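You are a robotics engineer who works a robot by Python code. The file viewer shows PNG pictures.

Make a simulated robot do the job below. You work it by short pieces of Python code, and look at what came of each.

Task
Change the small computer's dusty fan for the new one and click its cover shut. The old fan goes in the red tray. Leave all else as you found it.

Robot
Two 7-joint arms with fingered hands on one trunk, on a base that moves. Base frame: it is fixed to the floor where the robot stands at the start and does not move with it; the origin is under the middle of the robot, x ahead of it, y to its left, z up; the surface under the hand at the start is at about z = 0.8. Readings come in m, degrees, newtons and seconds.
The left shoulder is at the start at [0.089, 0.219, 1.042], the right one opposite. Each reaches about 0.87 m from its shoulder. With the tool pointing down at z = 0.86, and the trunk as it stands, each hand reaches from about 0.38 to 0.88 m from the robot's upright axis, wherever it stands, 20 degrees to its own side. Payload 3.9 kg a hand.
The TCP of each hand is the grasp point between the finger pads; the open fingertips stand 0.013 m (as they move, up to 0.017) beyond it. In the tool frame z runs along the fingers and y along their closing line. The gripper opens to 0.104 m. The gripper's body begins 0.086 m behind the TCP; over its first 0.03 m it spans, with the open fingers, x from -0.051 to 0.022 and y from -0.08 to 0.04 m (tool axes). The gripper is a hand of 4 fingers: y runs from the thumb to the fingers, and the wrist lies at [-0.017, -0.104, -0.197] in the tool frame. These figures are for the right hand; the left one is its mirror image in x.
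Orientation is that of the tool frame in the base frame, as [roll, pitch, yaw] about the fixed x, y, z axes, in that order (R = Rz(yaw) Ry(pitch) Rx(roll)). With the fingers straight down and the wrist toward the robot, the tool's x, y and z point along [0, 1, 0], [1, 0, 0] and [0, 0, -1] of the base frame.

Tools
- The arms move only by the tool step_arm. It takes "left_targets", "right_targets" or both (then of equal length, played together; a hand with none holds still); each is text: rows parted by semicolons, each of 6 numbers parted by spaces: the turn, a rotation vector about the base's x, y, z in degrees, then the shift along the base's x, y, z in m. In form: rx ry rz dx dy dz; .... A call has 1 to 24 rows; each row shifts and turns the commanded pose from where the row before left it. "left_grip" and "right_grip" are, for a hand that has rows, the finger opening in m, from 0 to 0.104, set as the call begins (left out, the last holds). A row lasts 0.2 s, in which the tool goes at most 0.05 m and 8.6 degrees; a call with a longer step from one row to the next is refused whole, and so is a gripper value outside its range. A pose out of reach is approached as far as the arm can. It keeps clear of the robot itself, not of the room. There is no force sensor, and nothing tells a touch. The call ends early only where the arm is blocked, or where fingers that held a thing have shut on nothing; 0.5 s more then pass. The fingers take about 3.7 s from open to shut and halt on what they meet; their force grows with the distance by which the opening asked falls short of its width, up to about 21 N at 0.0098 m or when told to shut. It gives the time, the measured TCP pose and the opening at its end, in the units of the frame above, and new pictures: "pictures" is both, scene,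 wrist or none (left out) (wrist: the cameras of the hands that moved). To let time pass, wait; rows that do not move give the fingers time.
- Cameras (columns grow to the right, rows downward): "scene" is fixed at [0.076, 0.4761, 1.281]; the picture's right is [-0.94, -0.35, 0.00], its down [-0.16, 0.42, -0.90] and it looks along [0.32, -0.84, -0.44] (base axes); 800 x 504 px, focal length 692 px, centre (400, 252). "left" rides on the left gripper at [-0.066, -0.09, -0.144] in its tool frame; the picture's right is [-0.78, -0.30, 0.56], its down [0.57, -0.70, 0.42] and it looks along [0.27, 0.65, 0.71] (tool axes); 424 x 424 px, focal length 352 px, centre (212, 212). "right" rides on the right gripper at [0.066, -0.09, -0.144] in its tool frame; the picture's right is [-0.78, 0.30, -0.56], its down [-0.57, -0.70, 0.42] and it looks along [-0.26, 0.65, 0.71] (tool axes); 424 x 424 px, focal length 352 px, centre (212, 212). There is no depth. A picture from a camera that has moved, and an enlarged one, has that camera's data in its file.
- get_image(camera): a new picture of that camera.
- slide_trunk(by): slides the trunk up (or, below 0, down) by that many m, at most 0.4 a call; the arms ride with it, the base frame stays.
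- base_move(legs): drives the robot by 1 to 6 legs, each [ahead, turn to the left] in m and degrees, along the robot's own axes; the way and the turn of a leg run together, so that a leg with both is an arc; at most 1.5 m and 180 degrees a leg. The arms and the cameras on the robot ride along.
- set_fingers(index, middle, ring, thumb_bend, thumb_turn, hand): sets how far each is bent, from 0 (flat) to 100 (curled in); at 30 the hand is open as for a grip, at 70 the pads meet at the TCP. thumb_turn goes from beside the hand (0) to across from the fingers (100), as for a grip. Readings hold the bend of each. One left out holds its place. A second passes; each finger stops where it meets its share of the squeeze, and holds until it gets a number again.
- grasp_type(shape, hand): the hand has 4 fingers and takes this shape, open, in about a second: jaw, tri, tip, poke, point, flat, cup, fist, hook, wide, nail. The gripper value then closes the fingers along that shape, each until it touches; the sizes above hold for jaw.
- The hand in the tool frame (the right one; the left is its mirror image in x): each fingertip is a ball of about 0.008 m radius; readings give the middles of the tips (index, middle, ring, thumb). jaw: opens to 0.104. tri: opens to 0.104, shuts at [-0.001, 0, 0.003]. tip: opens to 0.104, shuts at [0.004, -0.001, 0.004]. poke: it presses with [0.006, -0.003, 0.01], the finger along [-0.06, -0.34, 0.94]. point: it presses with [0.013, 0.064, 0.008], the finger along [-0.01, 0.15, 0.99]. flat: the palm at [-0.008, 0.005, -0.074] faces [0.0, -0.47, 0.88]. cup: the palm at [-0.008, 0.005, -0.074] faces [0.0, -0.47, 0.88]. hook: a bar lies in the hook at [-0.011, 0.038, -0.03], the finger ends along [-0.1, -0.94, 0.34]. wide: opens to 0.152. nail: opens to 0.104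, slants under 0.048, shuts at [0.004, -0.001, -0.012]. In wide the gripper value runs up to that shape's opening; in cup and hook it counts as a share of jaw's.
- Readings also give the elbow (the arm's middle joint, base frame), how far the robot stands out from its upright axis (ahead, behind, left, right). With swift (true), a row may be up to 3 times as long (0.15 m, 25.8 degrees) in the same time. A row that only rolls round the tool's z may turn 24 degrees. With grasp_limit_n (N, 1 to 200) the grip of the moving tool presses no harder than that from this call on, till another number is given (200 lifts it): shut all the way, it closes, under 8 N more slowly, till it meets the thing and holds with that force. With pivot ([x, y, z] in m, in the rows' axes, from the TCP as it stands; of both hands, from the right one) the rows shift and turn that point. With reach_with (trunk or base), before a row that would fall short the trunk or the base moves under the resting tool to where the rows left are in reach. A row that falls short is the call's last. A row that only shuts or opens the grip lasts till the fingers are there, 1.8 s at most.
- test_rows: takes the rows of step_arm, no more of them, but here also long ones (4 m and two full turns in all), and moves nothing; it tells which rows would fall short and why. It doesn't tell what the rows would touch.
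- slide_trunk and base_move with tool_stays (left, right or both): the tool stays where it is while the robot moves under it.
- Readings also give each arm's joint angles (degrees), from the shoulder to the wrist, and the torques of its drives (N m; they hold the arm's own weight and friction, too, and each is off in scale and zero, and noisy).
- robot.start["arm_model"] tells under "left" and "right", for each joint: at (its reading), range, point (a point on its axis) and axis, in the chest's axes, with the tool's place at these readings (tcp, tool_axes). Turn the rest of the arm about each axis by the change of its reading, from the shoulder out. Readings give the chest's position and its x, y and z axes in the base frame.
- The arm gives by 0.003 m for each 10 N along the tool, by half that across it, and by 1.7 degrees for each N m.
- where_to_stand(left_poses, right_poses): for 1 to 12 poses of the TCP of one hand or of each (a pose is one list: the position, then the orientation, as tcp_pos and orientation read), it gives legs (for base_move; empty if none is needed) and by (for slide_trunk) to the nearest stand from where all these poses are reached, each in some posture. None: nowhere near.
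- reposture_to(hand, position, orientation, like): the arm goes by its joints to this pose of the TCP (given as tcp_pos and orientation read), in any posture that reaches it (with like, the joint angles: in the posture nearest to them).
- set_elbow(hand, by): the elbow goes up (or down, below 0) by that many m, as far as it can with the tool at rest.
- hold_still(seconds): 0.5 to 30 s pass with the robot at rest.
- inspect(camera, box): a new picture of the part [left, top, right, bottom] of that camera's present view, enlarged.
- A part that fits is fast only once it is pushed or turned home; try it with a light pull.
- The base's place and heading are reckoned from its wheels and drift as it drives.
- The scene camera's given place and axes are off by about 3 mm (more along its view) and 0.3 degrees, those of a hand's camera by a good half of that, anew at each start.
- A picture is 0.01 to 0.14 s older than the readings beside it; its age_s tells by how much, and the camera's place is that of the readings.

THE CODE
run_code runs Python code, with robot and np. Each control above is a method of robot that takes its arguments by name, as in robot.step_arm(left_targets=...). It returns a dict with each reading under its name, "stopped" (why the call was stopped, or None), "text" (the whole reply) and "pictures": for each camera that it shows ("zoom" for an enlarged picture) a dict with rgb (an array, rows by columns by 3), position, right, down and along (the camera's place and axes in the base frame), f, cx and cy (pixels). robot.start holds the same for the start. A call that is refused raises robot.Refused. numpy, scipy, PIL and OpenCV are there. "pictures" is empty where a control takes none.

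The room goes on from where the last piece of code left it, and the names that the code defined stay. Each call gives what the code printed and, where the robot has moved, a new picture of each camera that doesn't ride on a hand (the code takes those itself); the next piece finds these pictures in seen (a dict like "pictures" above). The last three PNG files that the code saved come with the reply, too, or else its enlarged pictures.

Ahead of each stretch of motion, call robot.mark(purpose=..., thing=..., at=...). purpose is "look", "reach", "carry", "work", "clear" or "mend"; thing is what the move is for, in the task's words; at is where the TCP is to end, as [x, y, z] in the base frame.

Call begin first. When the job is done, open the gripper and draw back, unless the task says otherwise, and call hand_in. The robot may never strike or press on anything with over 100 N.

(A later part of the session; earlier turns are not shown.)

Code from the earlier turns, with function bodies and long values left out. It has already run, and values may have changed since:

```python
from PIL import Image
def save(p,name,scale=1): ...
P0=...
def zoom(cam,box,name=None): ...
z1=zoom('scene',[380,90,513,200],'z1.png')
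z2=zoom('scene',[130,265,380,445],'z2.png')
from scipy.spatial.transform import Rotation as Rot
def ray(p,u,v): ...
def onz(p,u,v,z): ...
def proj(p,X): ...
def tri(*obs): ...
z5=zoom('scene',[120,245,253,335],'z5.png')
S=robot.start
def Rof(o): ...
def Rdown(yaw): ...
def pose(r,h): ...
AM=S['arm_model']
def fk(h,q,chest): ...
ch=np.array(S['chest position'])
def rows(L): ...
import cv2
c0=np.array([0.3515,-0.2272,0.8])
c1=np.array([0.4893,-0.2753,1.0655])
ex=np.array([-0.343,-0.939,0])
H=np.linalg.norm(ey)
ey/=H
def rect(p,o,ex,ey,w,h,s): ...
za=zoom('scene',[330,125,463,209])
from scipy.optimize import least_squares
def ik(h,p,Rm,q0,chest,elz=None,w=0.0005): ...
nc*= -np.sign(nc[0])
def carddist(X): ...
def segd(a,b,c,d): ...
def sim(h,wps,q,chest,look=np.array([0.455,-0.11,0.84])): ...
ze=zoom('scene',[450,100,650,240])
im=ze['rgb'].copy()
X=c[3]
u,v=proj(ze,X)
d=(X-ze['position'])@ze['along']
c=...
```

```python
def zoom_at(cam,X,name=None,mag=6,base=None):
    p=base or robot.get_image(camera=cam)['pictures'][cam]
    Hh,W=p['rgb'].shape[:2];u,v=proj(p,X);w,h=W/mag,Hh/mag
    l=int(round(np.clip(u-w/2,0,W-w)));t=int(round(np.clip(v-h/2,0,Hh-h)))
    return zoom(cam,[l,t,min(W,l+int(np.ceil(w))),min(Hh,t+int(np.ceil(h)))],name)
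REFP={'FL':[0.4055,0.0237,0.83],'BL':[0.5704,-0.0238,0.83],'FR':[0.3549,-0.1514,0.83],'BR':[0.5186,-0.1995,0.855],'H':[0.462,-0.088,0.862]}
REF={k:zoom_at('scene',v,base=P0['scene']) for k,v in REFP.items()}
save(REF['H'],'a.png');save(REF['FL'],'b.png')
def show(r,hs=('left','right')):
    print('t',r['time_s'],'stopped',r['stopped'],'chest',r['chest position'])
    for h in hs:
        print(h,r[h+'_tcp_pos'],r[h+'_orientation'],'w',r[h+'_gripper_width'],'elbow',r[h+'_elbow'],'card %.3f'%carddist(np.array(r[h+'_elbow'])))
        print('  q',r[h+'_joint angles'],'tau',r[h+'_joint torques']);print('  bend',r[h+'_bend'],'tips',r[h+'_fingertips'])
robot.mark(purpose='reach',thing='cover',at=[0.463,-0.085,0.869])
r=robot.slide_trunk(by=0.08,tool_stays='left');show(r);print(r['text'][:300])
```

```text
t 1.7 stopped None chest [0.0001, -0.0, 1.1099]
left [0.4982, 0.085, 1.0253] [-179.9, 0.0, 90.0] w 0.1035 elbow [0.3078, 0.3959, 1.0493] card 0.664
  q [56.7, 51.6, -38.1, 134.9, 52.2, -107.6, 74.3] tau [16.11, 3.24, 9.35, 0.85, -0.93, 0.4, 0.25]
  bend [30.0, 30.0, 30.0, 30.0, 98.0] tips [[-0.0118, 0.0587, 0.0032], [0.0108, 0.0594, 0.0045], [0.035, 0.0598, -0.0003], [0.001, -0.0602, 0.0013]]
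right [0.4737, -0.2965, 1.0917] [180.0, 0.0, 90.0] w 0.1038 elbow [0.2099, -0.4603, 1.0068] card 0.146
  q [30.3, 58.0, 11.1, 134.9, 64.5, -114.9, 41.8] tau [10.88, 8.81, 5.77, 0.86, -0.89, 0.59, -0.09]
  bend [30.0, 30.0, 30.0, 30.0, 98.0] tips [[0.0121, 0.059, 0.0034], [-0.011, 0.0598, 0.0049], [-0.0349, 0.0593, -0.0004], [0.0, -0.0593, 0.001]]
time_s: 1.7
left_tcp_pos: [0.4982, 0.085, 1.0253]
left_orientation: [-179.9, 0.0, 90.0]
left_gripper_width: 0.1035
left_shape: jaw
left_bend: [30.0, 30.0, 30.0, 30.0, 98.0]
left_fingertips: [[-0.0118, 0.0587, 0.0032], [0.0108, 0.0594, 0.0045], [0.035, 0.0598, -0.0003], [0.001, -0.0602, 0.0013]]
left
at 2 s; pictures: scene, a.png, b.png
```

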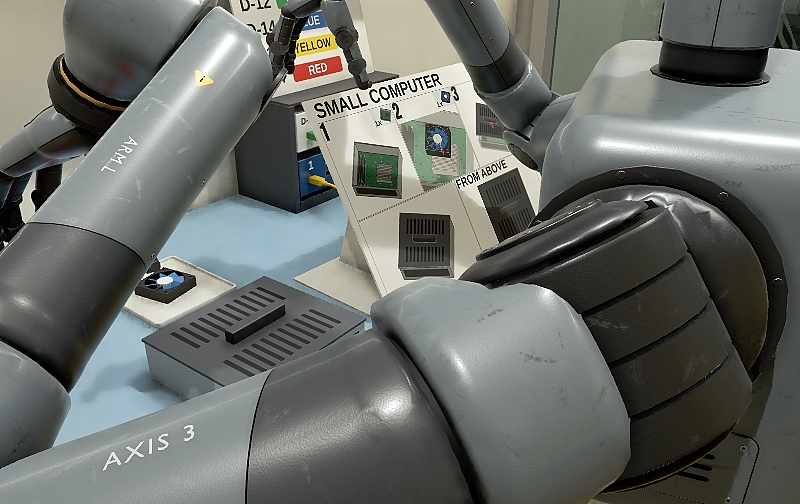

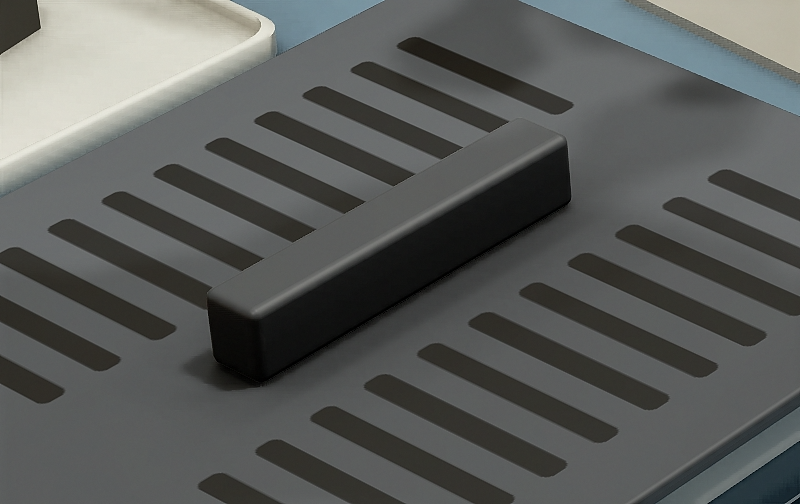

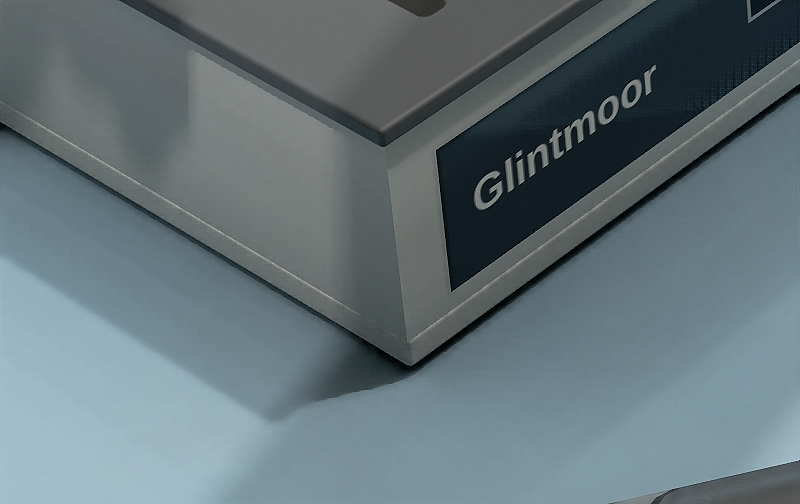

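```python
zc=zoom('scene',[420,60,620,250],'a.png')
from scipy.interpolate import CubicSpline, PchipInterpolator
from scipy.spatial.transform import Slerp
CMD={'left':(np.array(r['left_tcp_pos']),Rdown(0)),'right':(np.array(r['right_tcp_pos']),Rdown(0))}
def plan(h,wps,Rend=None,step=0.035,n=None,rspan=(0,1)):
    p0,R0=CMD[h];Rend=R0 if Rend is None else Rend
    P=np.array([p0]+[np.array(w,float) for w in wps])
    s=np.r_[0,np.cumsum(np.linalg.norm(np.diff(P,axis=0),axis=1)+1e-9)]
    rv=Rot.from_matrix(Rend@R0.T).as_rotvec()
    if n is None: n=int(max(1,np.ceil(1.35*s[-1]/step),np.ceil(1.35*np.degrees(np.linalg.norm(rv))/(rspan[1]-rspan[0])/7.5)))
    sp=PchipInterpolator(s/s[-1],P)
    t=np.linspace(0,1,n+1);e=0.4*t+0.6*(3*t**2-2*t**3)
    X=sp(e);a=np.clip((e-rspan[0])/(rspan[1]-rspan[0]),0,1)
    return [list(np.degrees(rv)*(a[i+1]-a[i]))+list(X[i+1]-X[i]) for i in range(n)]
def go(left=None,right=None,quiet=False,**kw):
    global last
    a={}
    for h,Lr in (('left',left),('right',right)):
        if Lr is not None: a[h+'_targets']=rows(Lr)
    last=robot.step_arm(**a,**kw)
    for h,Lr in (('left',left),('right',right)):
        if Lr is not None:
            p,Rm=CMD[h]
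            for x in Lr:
                p=p+np.array(x[3:]);Rm=Rot.from_rotvec(x[:3],degrees=True).as_matrix()@Rm
            CMD[h]=(p,Rm);pm,Rme=pose(last,h)
            print(h,'cmd',p,'meas-cmd mm',((pm-p)*1000).round(1),'deg',Rot.from_matrix(Rme@Rm.T).as_rotvec(degrees=True).round(2))
    if last['stopped']: print('STOPPED',last['text'][:600])
    if not quiet: show(last,[h for h in ('left','right') if h+'_targets' in a])
    return last
Lr=plan('right',[[0.472,-0.19,1.07],[0.464,-0.085,0.96],[0.464,-0.083,0.925]],Rdown(-16.3),rspan=(0.2,0.9))
print(len(Lr));print(CMD['right'][0]+np.cumsum(np.array(Lr)[:,3:],0))
print(robot.test_rows(right_targets=rows(Lr))['text'])
```

```text
12
[[ 0.4737 -0.2819  1.0912]
 [ 0.4735 -0.2612  1.089 ]
 [ 0.4731 -0.2364  1.0843]
 [ 0.4725 -0.2099  1.0769]
 [ 0.4718 -0.1838  1.0675]
 [ 0.4702 -0.1556  1.0518]
 [ 0.4679 -0.1277  1.0296]
 [ 0.4658 -0.1048  1.0044]
 [ 0.4644 -0.0903  0.9796]
 [ 0.464  -0.0848  0.9581]
 [ 0.464  -0.0834  0.939 ]
 [ 0.464  -0.083   0.925 ]]
every row is in reach
right fingertips at the last pose, as now bent (base frame): [[0.524, -0.088, 0.922], [0.518, -0.111, 0.921], [0.51, -0.133, 0.925], [0.406, -0.066, 0.924]]
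at 2 s; pictures: scene, a.png
```

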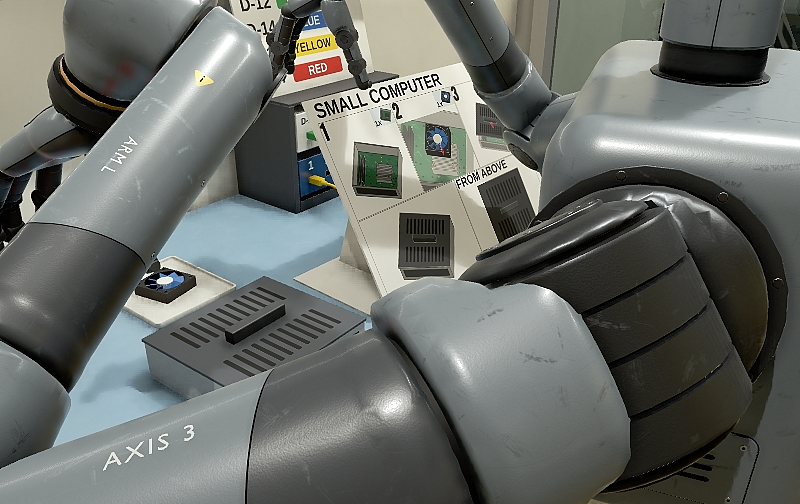

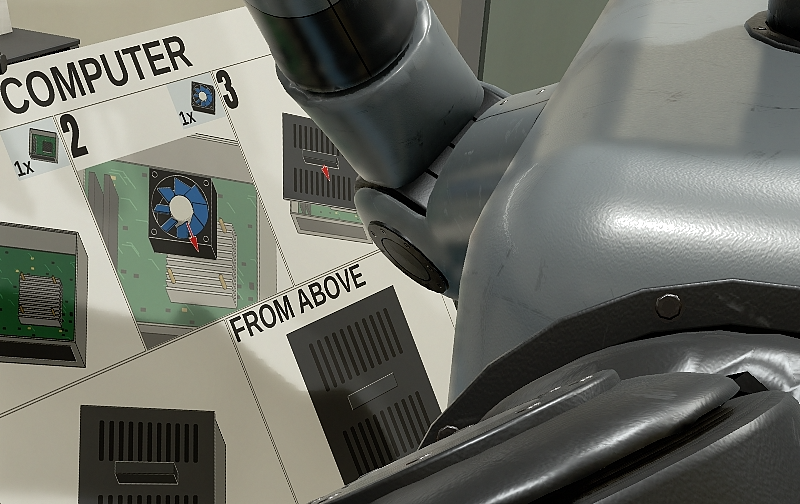

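```python
Ll=plan('left',[[0.52,0.19,0.98]],Rdown(-16.3),n=8)+[[0]*6]*4
t=robot.test_rows(left_targets=rows(Ll),right_targets=rows(Lr));print(t['text'][:200])
if t['text'].startswith('every'):
    robot.mark(purpose='reach',thing='cover',at=[0.464,-0.083,0.869])
    r=go(left=Ll,right=Lr,right_grip=0.045)
    A1=robot.get_image(camera='right')['pictures']['right'];save(A1,'r.png',2)
    B1=robot.get_image(camera='left')['pictures']['left'];save(B1,'l.png',2)
```

```text
every row is in reach
left fingertips at the last pose, as now bent (base frame): [[0.573, 0.162, 0.978], [0.58, 0.184, 0.977], [0.587, 0.207, 0.981], [0.462, 0.207, 0.98]]
right fingertips at the las
left cmd [0.52 0.19 0.98] meas-cmd mm [-0.4  1.3  2.3] deg [ 0.   0.  -0.2]
right cmd [ 0.464 -0.083  0.925] meas-cmd mm [-0.7 -1.6  0.5] deg [-0.12 -0.07  0.3 ]
t 4.6 stopped None chest [-0.0002, 0.0002, 1.1109]
left [0.5196, 0.1913, 0.9823] [-180.0, 0.0, 73.5] w 0.1035 elbow [0.2003, 0.4772, 1.0513] card 0.761
  q [32.4, 70.4, -20.8, 134.9, 61.5, -81.2, 43.9] tau [14.14, 5.57, 10.63, 0.97, -0.87, 0.72, 0.22]
  bend [30.0, 30.0, 30.0, 30.0, 98.0] tips [[-0.0118, 0.0587, 0.0032], [0.0108, 0.0594, 0.0045], [0.035, 0.0598, -0.0003], [0.001, -0.0602, 0.0013]]
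right [0.4633, -0.0846, 0.9255] [179.9, 0.1, 74.0] w 0.0445 elbow [0.2984, -0.4112, 1.0629] card 0.115
  q [58.8, 57.2, -62.4, 141.3, 42.3, -105.3, 102.7] tau [12.87, 4.67, 8.37, 1.84, -1.26, -0.18, -0.08]
  bend [53.0, 53.0, 52.0, 54.0, 100.0] tips [[0.01, 0.0292, 0.004], [-0.011, 0.0296, 0.0043], [-0.0322, 0.031, 0.001], [-0.0003, -0.0303, 0.003]]
at 5 s; pictures: scene, r.png, l.png
```

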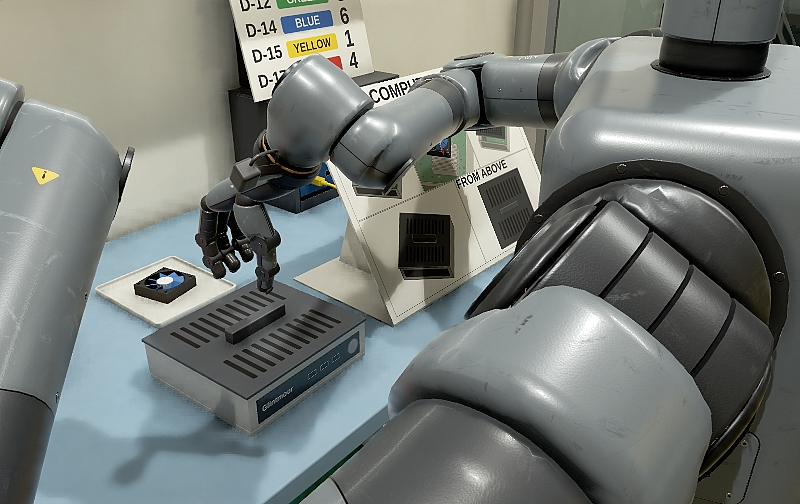

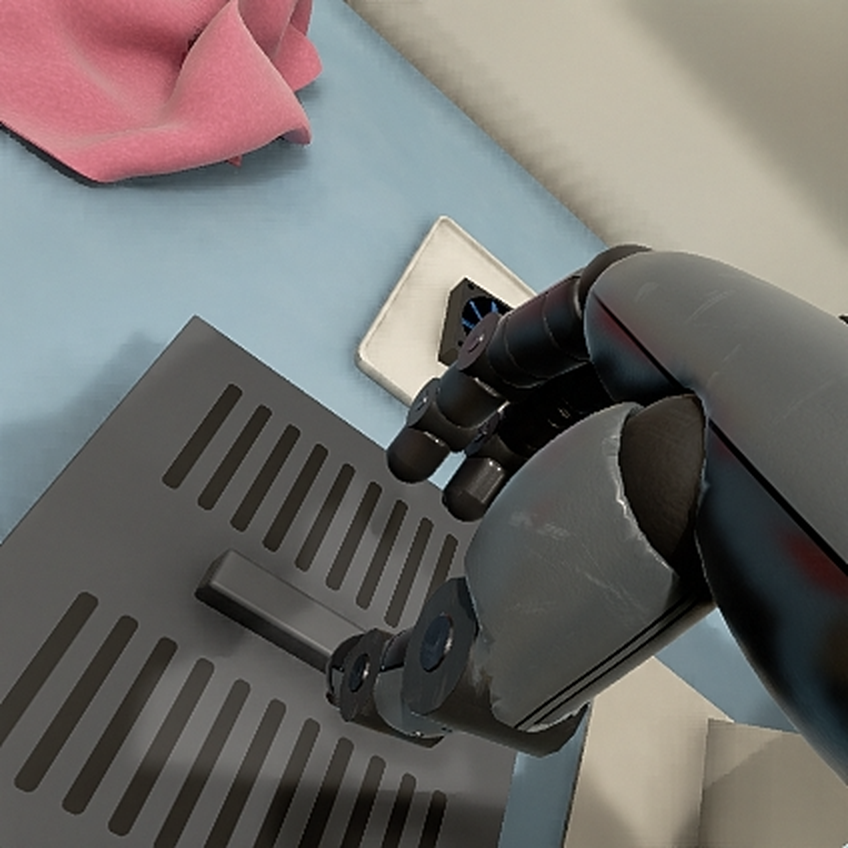

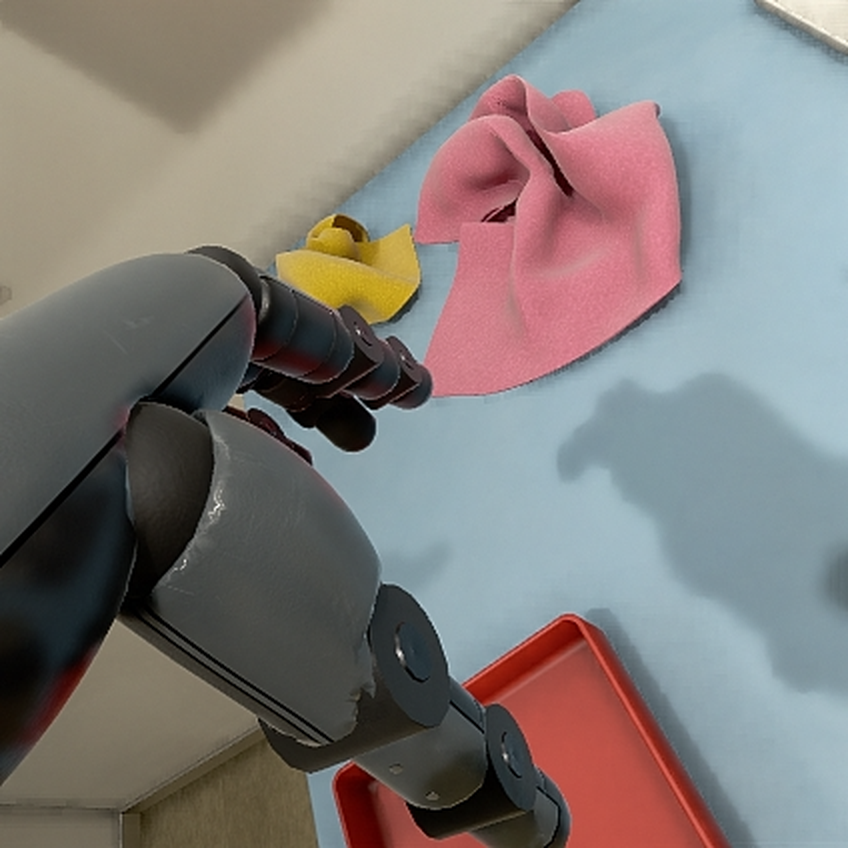

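```python
for n,a,b in [('trayFL',(245,736),(331,772))]:
    print(n,tri((P0['left'],a[0]/2,a[1]/2),(B1,b[0]/2,b[1]/2)))
print('tray',[onz(B1,u/2,v/2,0.825) for u,v in [(331,772),(578,610),(728,846),(347,846)]])
print('coverBL',tri((z2,82,207),(A1,195/2,316/2)),tri((P0['left'],786/2,421/2),(A1,195/2,316/2)))
zh=zoom('right',[80,255,186,361],'z.png')
yaw=np.radians(-16.3);eu=np.array([np.cos(yaw),np.sin(yaw),0]);ev=np.array([-np.sin(yaw),np.cos(yaw),0])
def top(p,c,z,half=0.05,s=6000,eu=eu,ev=ev,grid=0.01):
    c=np.array([c[0],c[1],z]);im=rect(p,c+eu*half+ev*half,-ev,-eu,2*half,2*half,s).copy()
    if grid:
        n=int(half/grid)
        for i in range(-n,n+1):
            for j in range(-n,n+1): cv2.circle(im,(int(round((half+i*grid)*s)),int(round((half+j*grid)*s))),2 if (i==0 and j==0) else 1,(255,0,0),-1)
    return im
cc=[0.462,-0.088]
Image.fromarray(np.vstack([np.hstack([top(REF['H'],cc,z),top(A1,cc,z)]) for z in (0.855,0.871)])).save('a.png')
```

```text
trayFL (array([0.5844, 0.3252, 0.8451]), [0.00023636340532024312, 0.00023636340532010751])
tray [array([0.5963, 0.3375, 0.825 ]), array([0.5589, 0.1911, 0.825 ]), array([0.4592, 0.21  , 0.825 ]), array([0.5635, 0.3468, 0.825 ])]
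coverBL (array([ 0.568 , -0.0236,  0.8545]), [0.0020555925699049424, 0.0020555925699049073]) (array([ 0.5666, -0.0237,  0.8531]), [0.000488997133483753, 0.0004889971334837437])
at 5 s; pictures: z.png, a.png
```

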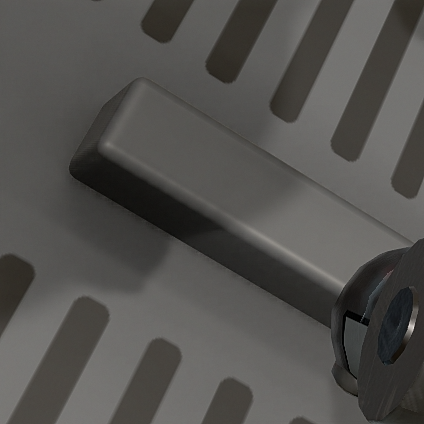

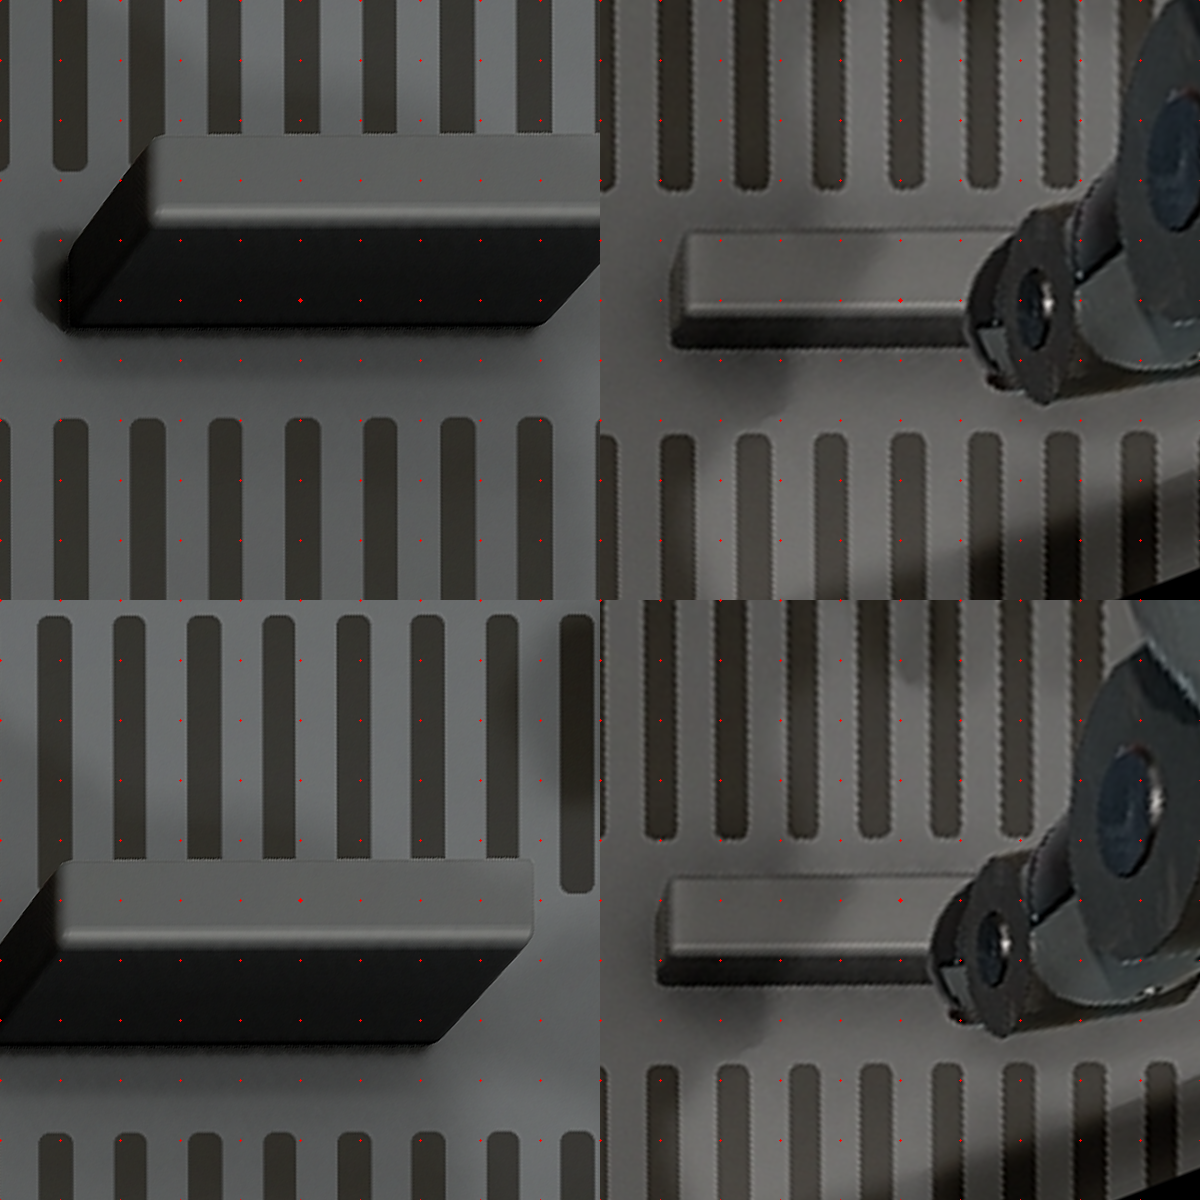

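```python
hc=np.array([0.462,-0.088,0])+eu*(-0.0013)+ev*(-0.001)
g=hc+ev*0.003+[0,0,0.8675]
robot.mark(purpose='reach',thing='cover',at=[float(x) for x in g])
r=go(right=plan('right',[g+[0.0006,0.0012,-0.0003]],n=5),right_grip=0.03)
A2=robot.get_image(camera='right')['pictures']['right'];save(A2,'r.png',2)
zs=zoom_at('scene',[0.462,-0.088,0.87],'a.png')
zh=zoom_at('right',g+ev*0.01,'b.png',mag=3)
```

```text
right cmd [ 0.4619 -0.0845  0.8672] meas-cmd mm [ 0.9 -0.3  0.8] deg [-0.06 -0.19  0.3 ]
t 6.1 stopped None chest [0.0002, -0.0013, 1.1101]
right [0.4628, -0.0848, 0.868] [179.8, 0.0, 74.0] w 0.0299 elbow [0.2882, -0.4144, 1.0443] card 0.113
  q [55.0, 56.9, -70.8, 139.0, 32.6, -99.9, 104.6] tau [11.91, 4.75, 7.89, 2.89, -1.18, -0.19, -0.12]
  bend [59.0, 58.0, 58.0, 59.0, 100.0] tips [[0.0093, 0.0216, 0.0039], [-0.0108, 0.0227, 0.0033], [-0.0307, 0.0233, 0.0014], [0.0011, -0.0238, 0.003]]
at 6 s; pictures: scene, r.png, a.png, b.png
```

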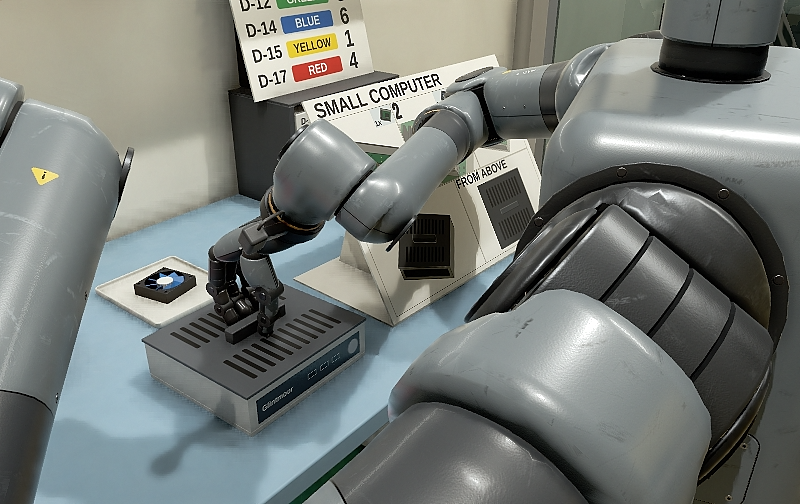

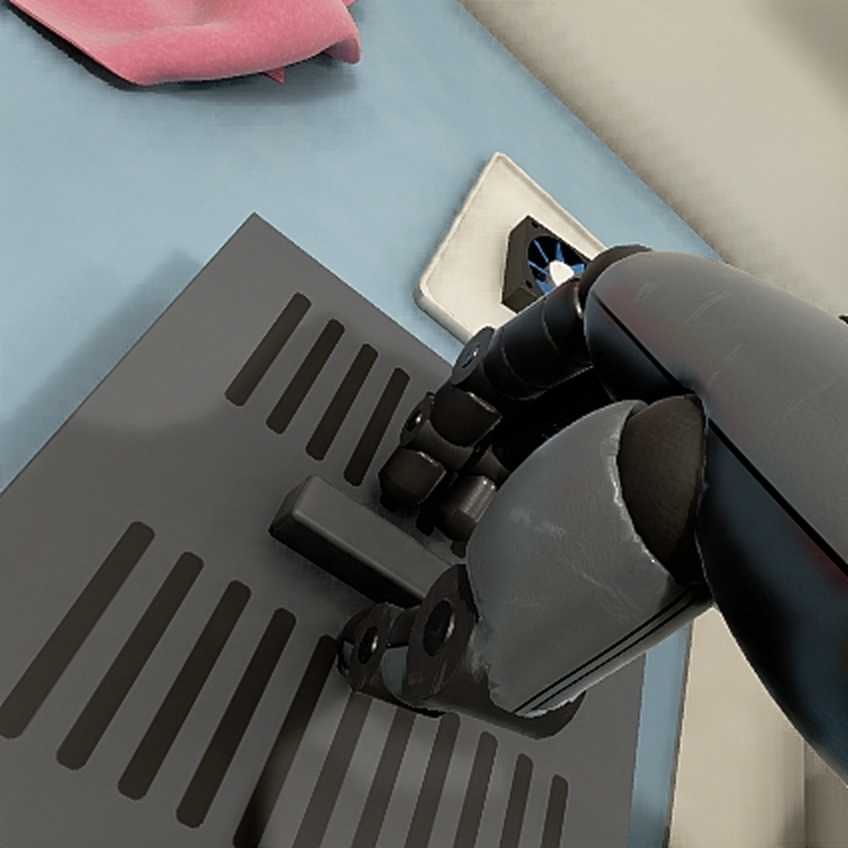

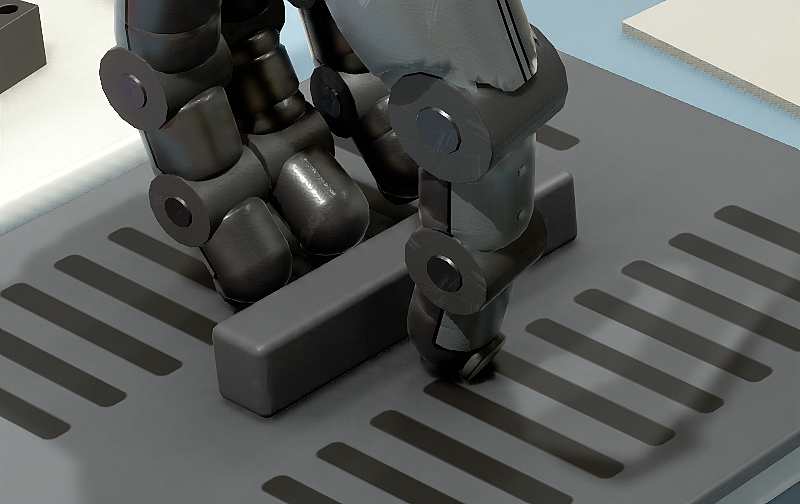

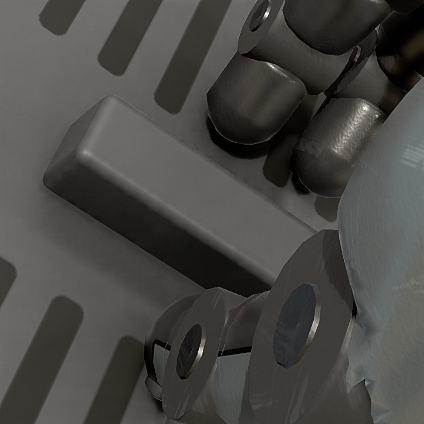

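```python
r=go(right=[[0]*6],right_grip=0.0)
G0=r
A3=robot.get_image(camera='right')['pictures']['right'];save(A3,'r.png',2)
zs=zoom_at('scene',[0.462,-0.088,0.87],'a.png')
RB=[[90,90,220,220],[0,240,180,420],[170,320,330,424]]
A3z=[zoom('right',b) for b in RB]
zh=zoom_at('right',g+ev*0.01,'b.png',mag=3)
```

```text
right cmd [ 0.4619 -0.0845  0.8672] meas-cmd mm [-0.4  1.5  0.4] deg [-0.19  0.06  0.3 ]
t 7.7 stopped None chest [-0.0001, -0.0012, 1.1101]
right [0.4615, -0.083, 0.8676] [-180.0, 0.2, 74.0] w 0.0052 elbow [0.2897, -0.4144, 1.0434] card 0.112
  q [55.1, 56.8, -70.7, 139.0, 32.8, -100.1, 104.6] tau [12.58, 4.53, 7.55, 1.38, -1.2, -0.43, 0.1]
  bend [69.0, 68.0, 67.0, 67.0, 100.0] tips [[0.0077, 0.0099, 0.0042], [-0.0112, 0.0107, 0.0041], [-0.0299, 0.0098, 0.0014], [-0.0013, -0.0143, 0.0033]]
at 8 s; pictures: scene, r.png, a.png, b.png
```

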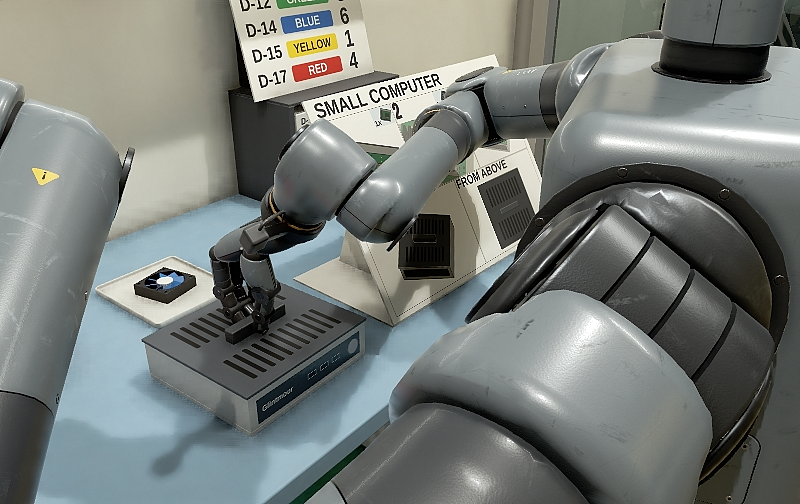

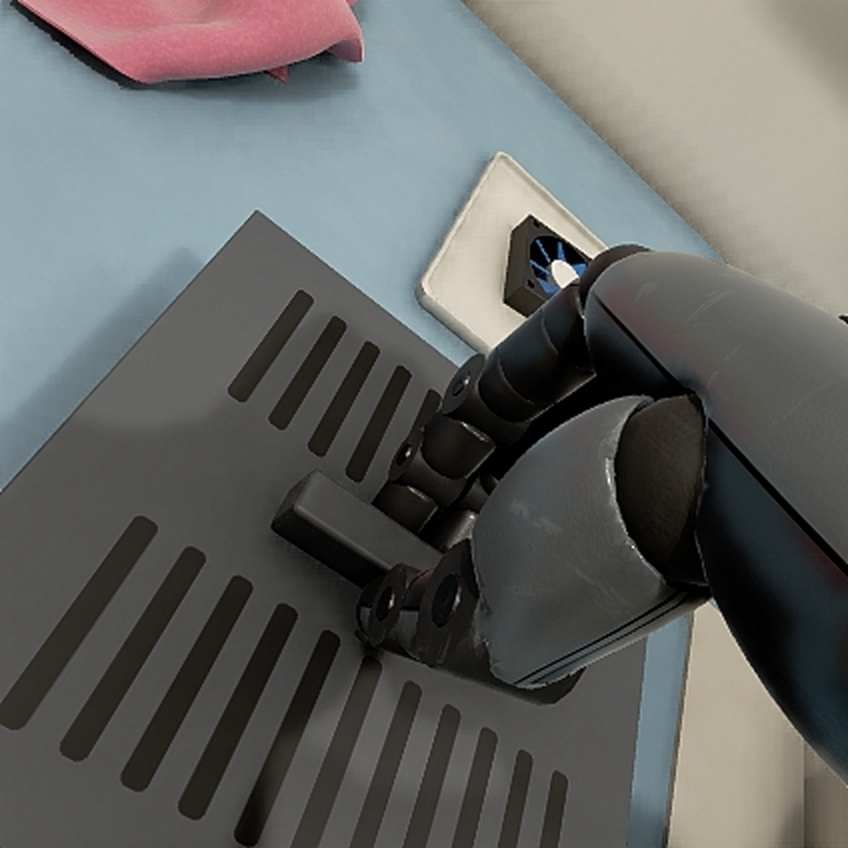

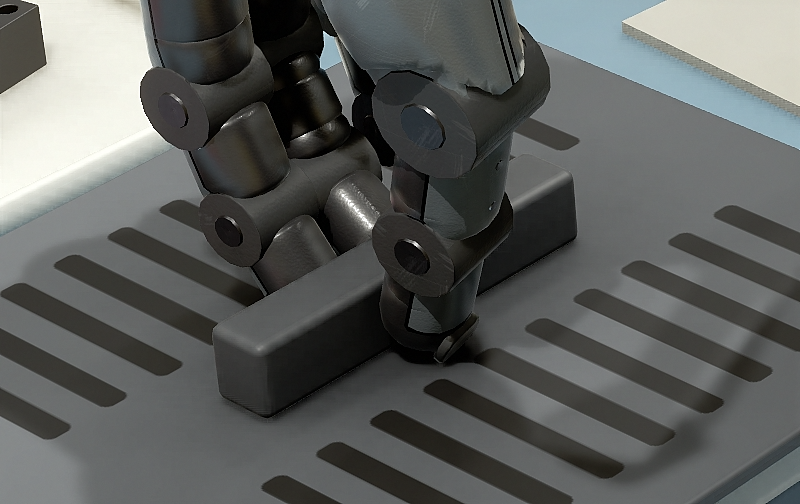

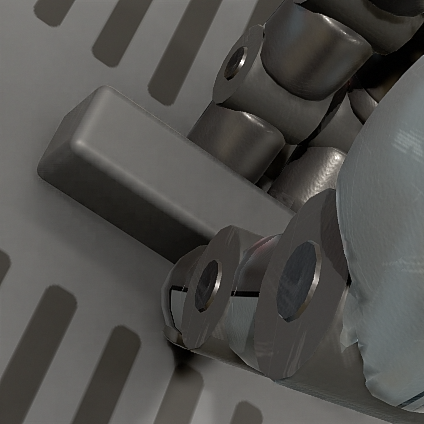

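```python
COVER_CMD=(CMD['right'][0].copy(),CMD['right'][1].copy())
robot.mark(purpose='work',thing='cover',at=[float(x) for x in CMD['right'][0]+[0,0,0.016]])
r=go(right=[[0,0,0,0,0,d] for d in (0.002,0.003,0.003,0.004,0.004)])
A4=robot.get_image(camera='right')['pictures']['right'];save(A4,'r.png',2)
zs=zoom('scene',[130,265,380,445],'a.png')
```

```text
right cmd [ 0.4619 -0.0845  0.8832] meas-cmd mm [-0.1  1.2 -0. ] deg [-0.12 -0.07  0.  ]
t 9.0 stopped None chest [0.0005, -0.0014, 1.11]
right [0.4618, -0.0833, 0.8832] [179.9, 0.1, 73.7] w 0.0051 elbow [0.2934, -0.41, 1.045] card 0.111
  q [56.0, 56.8, -68.7, 140.0, 35.0, -101.9, 104.5] tau [13.81, 3.51, 8.62, 2.6, -1.6, -0.26, -0.05]
  bend [67.0, 68.0, 68.0, 67.0, 100.0] tips [[0.0079, 0.0122, 0.0048], [-0.0112, 0.0107, 0.0041], [-0.0299, 0.0098, 0.0014], [0.0001, -0.0137, 0.0036]]
at 9 s; pictures: scene, r.png, a.png
```

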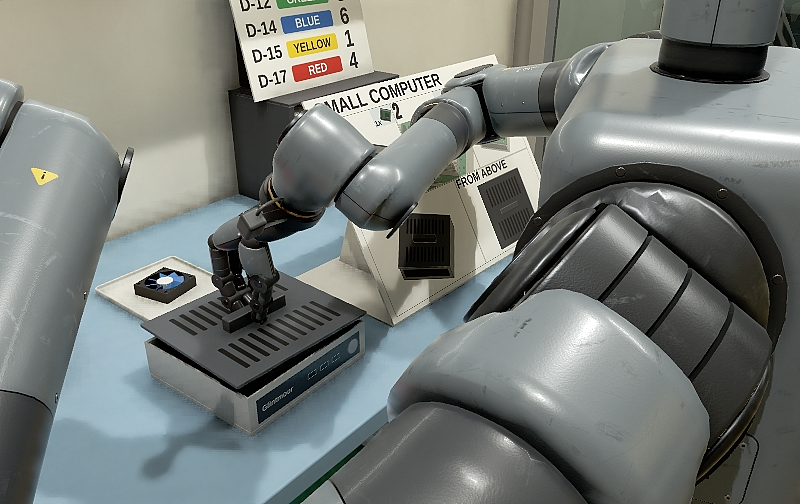

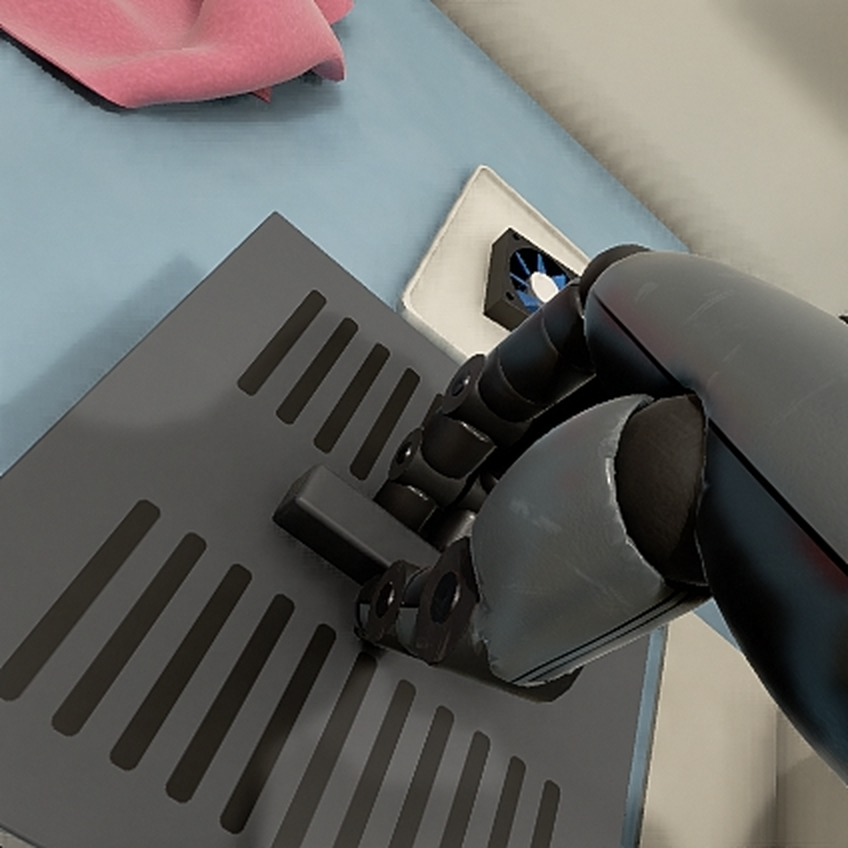

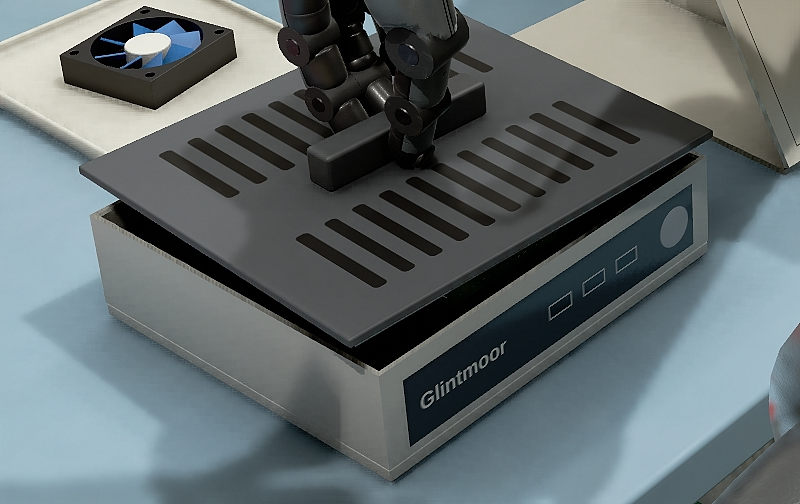

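```python
zcab=[onz(seen['scene'],u,v,0.8) for u,v in [(298,213),(238,196)]];print(zcab)
for tilt in (0,10):
    Rp=Rot.from_rotvec(-ev*np.radians(tilt)).as_matrix()@Rdown(-16.3)
    Lr=plan('right',[[0.463,-0.085,0.94],[0.49,-0.11,1.07],[0.5,-0.19,1.125],[0.49,-0.40,1.13]],Rp,step=0.035,rspan=(0.15,0.6))
    print(len(Lr));print(robot.test_rows(right_targets=rows(Lr))['text'])
X=CMD['right'][0]+np.cumsum(np.array(Lr)[:,3:],0)
for x in X:
    pts=[x+eu*a+ev*b+[0,0,-0.025] for a in np.linspace(-.09,.09,10) for b in np.linspace(-.1,.09,10)]
    print(x,round(min(carddist(p) for p in pts),3))
```

```text
[array([ 0.6417, -0.5117,  0.8   ]), array([ 0.785 , -0.5436,  0.8   ])]
20
every row is in reach
right fingertips at the last pose, as now bent (base frame): [[0.503, -0.395, 1.126], [0.497, -0.414, 1.126], [0.491, -0.432, 1.129], [0.476, -0.396, 1.127]]
20
every row is in reach
right fingertips at the last pose, as now bent (base frame): [[0.503, -0.396, 1.128], [0.498, -0.414, 1.128], [0.491, -0.432, 1.131], [0.477, -0.396, 1.125]]
[ 0.462  -0.0845  0.8955] 0.068
[ 0.4622 -0.0847  0.9118] 0.069
[ 0.4627 -0.0849  0.9315] 0.07
[ 0.464  -0.0855  0.9544] 0.07
[ 0.4682 -0.088   0.9811] 0.07
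[ 0.4749 -0.0925  1.0102] 0.069
[ 0.4826 -0.0993  1.0392] 0.065
[ 0.4891 -0.108   1.0654] 0.06
[ 0.4936 -0.1236  1.0889] 0.047
[ 0.4977 -0.1517  1.1112] 0.03
[ 0.4999 -0.1834  1.1242] 0.034
[ 0.5    -0.2123  1.1262] 0.036
[ 0.4998 -0.2411  1.1274] 0.037
[ 0.4993 -0.2696  1.1284] 0.038
[ 0.4984 -0.2972  1.129 ] 0.039
[ 0.4971 -0.3234  1.1295] 0.039
[ 0.4954 -0.3474  1.1298] 0.039
[ 0.4935 -0.3687  1.1299] 0.039
[ 0.4916 -0.3865  1.13  ] 0.04
[ 0.49 -0.4   1.13] 0.04
at 9 s; pictures: scene
```

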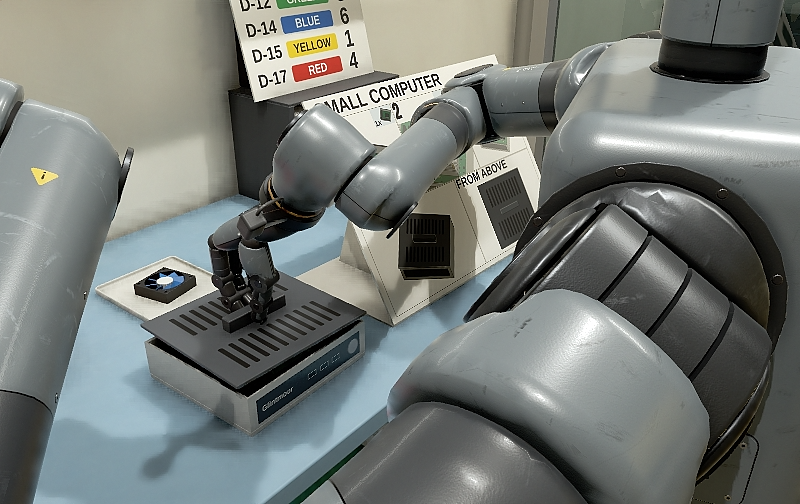

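```python
Lr=plan('right',[[0.463,-0.085,0.94],[0.49,-0.105,1.075],[0.5,-0.19,1.133],[0.485,-0.40,1.135]],None,step=0.035)
t=robot.test_rows(right_targets=rows(Lr))['text'];print(t[:200])
if t.startswith('every'):
    robot.mark(purpose='carry',thing='cover',at=[0.485,-0.40,1.135])
    r=go(right=Lr)
    A5=robot.get_image(camera='right')['pictures']['right'];save(A5,'r.png',2)
    zo=zoom('scene',[130,265,380,445],'a.png')
    zf=zoom_at('scene',[0.455,-0.11,0.84],'b.png')
```

```text
every row is in reach
right fingertips at the last pose, as now bent (base frame): [[0.497, -0.395, 1.131], [0.492, -0.413, 1.131], [0.486, -0.431, 1.134], [0.471, -0.396, 1.132]]
right cmd [ 0.485 -0.4    1.135] meas-cmd mm [0.2 1.  0.3] deg [-0.12 -0.07  0.  ]
t 13.6 stopped None chest [0.0001, -0.0003, 1.1097]
right [0.4852, -0.399, 1.1353] [179.9, 0.1, 73.7] w 0.0049 elbow [0.0483, -0.4816, 1.243] card 0.386
  q [67.1, 121.3, -44.4, 125.8, 96.8, -71.5, 48.6] tau [7.86, 5.73, 9.12, -4.57, -1.45, 0.47, -0.03]
  bend [68.0, 68.0, 69.0, 67.0, 100.0] tips [[0.0079, 0.0122, 0.0048], [-0.0112, 0.0107, 0.0041], [-0.0303, 0.009, 0.0008], [0.0001, -0.0137, 0.0036]]
at 14 s; pictures: scene, r.png, a.png, b.png
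```

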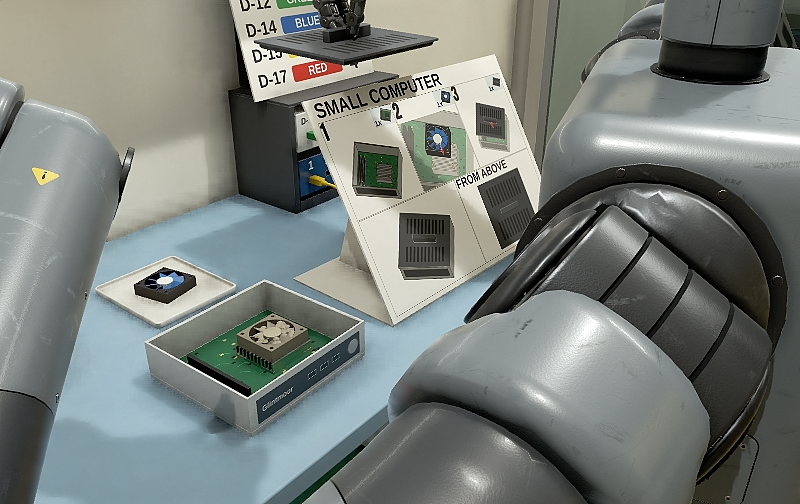

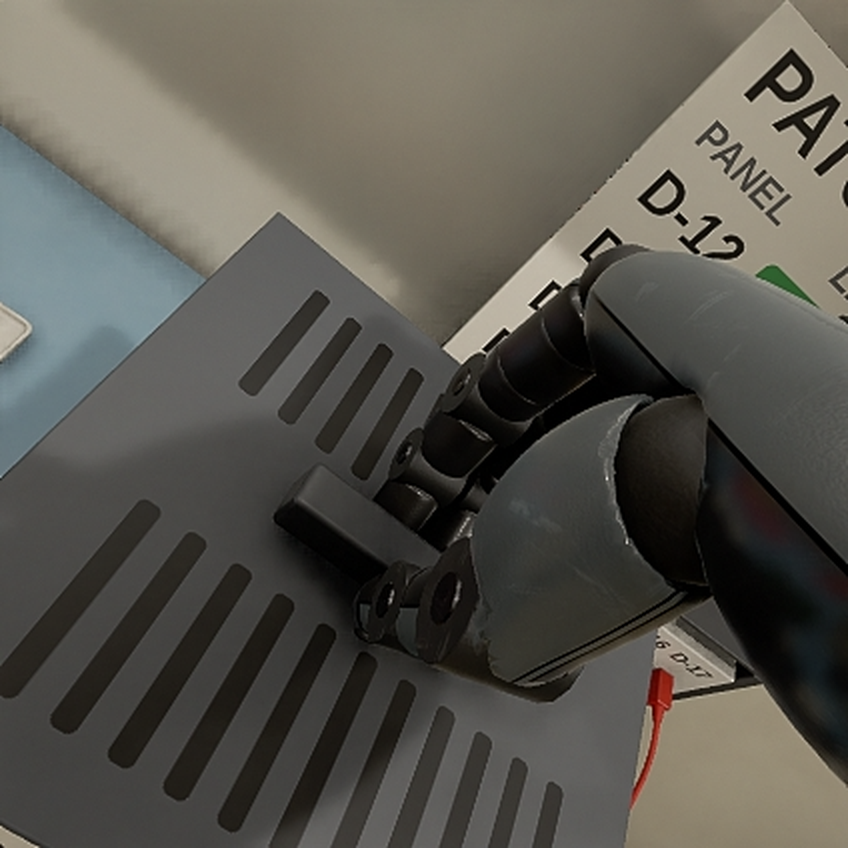

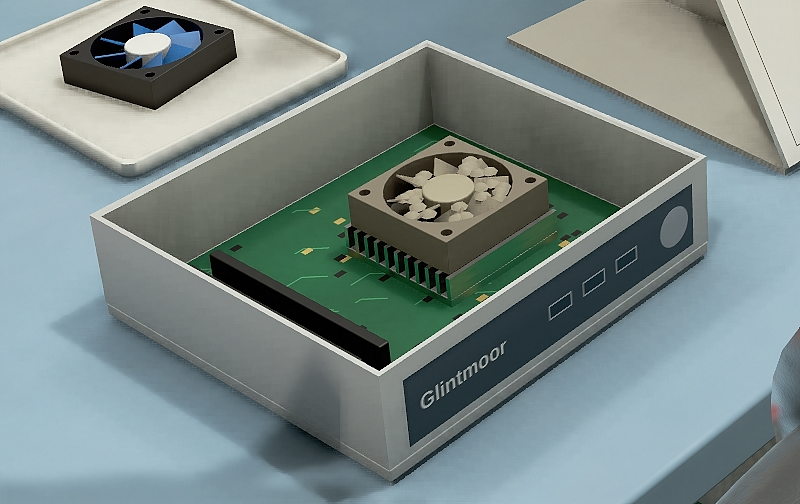

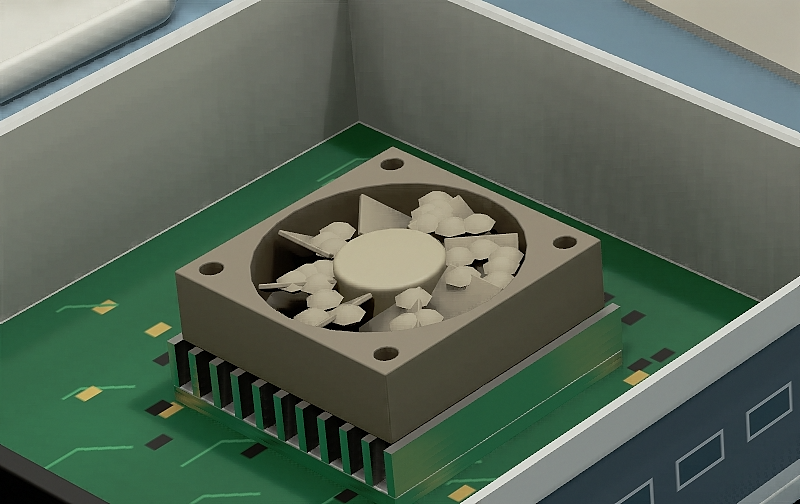

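```python
zn=zoom_at('scene',[0.676,-0.195,0.815],'a.png')
RIM={k:zoom_at('scene',v,base=P0['scene']) for k,v in REFP.items()}
def uv(X): X=np.array(X)-[0.462,-0.088,0];return np.array([X@eu,X@ev,X[2]])
oc=[(175.5,271),(393.5,147),(600.5,238),(387,375)];oh=[(211,268.5),(392,163.5),(565.5,242.5),(385.5,354)]
for z in (0.835,0.84,0.845):
    C=np.array([uv(onz(zf,*a,z)) for a in oc]);Hh=np.array([uv(onz(zf,*a,z)) for a in oh])
    print(z,C.mean(0),np.linalg.norm(C-np.roll(C,1,0),axis=1),np.linalg.norm(Hh-np.roll(Hh,1,0),axis=1));print(C)
for z in (0.818,0.82):
    C=np.array([onz(z5,*a,z) for a in [(285,275),(450,172),(272,123)]]);Hh=np.array([onz(z5,*a,z) for a in [(284,261),(422,175.5),(273.5,134.5)]])
    print(z,np.linalg.norm(np.diff(C,axis=0),axis=1),np.linalg.norm(np.diff(Hh,axis=0),axis=1))
print('rim',[uv(onz(zo,*a,0.851)) for a in [(90,215),(427,40),(707,157),(380,377)]])
def vheight(p,top,bot,ztop):
    X=onz(p,*top,ztop);zs=np.linspace(ztop-0.08,ztop,801);e=[np.linalg.norm(proj(p,[X[0],X[1],z])-bot) for z in zs];return ztop-zs[np.argmin(e)],min(e)
print(vheight(zf,(387,375),(390,443),0.84),vheight(z5,(285,275),(294,332),0.819),vheight(zo,(380,377),(390,483),0.851),vheight(zo,(427,45),(434,124),0.851),vheight(zf,(391,454),(393,498),0.825))
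zc2=zoom_at('scene',[0.485,-0.4,1.11],'b.png',mag=3.5)
```

```text
0.835 [ 0.0055 -0.0261  0.835 ] [0.0592 0.0581 0.0581 0.0586] [0.049  0.0487 0.0492 0.0486]
[[ 0.0349  0.0032  0.835 ]
 [ 0.0348 -0.0549  0.835 ]
 [-0.0233 -0.0556  0.835 ]
 [-0.0243  0.0031  0.835 ]]
0.84 [-0.0005 -0.0209  0.84  ] [0.0585 0.0575 0.0574 0.058 ] [0.0484 0.0481 0.0487 0.048 ]
[[ 0.0286  0.008   0.84  ]
 [ 0.0285 -0.0495  0.84  ]
 [-0.029  -0.0501  0.84  ]
 [-0.03    0.0079  0.84  ]]
0.845 [-0.0065 -0.0158  0.845 ] [0.0579 0.0568 0.0568 0.0573] [0.0479 0.0476 0.0481 0.0475]
[[ 0.0222  0.0128  0.845 ]
 [ 0.0221 -0.044   0.845 ]
 [-0.0346 -0.0446  0.845 ]
 [-0.0356  0.0127  0.845 ]]
0.818 [0.0579 0.0591] [0.0483 0.0492]
0.82 [0.0577 0.0589] [0.0481 0.049 ]
rim [array([0.0843, 0.0903, 0.851 ]), array([ 0.0849, -0.09  ,  0.851 ]), array([-0.0831, -0.0898,  0.851 ]), array([-0.0838,  0.0898,  0.851 ])]
(np.float64(0.015199999999999991), np.float64(3.7756515889627313)) (np.float64(0.015700000000000047), np.float64(0.8444953468547158)) (np.float64(0.0474), np.float64(2.9334924067583144)) (np.float64(0.042200000000000015), np.float64(0.8469446940252219)) (np.float64(0.00990000000000002), np.float64(2.436733312838347))
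at 14 s; pictures: a.png, b.png
```

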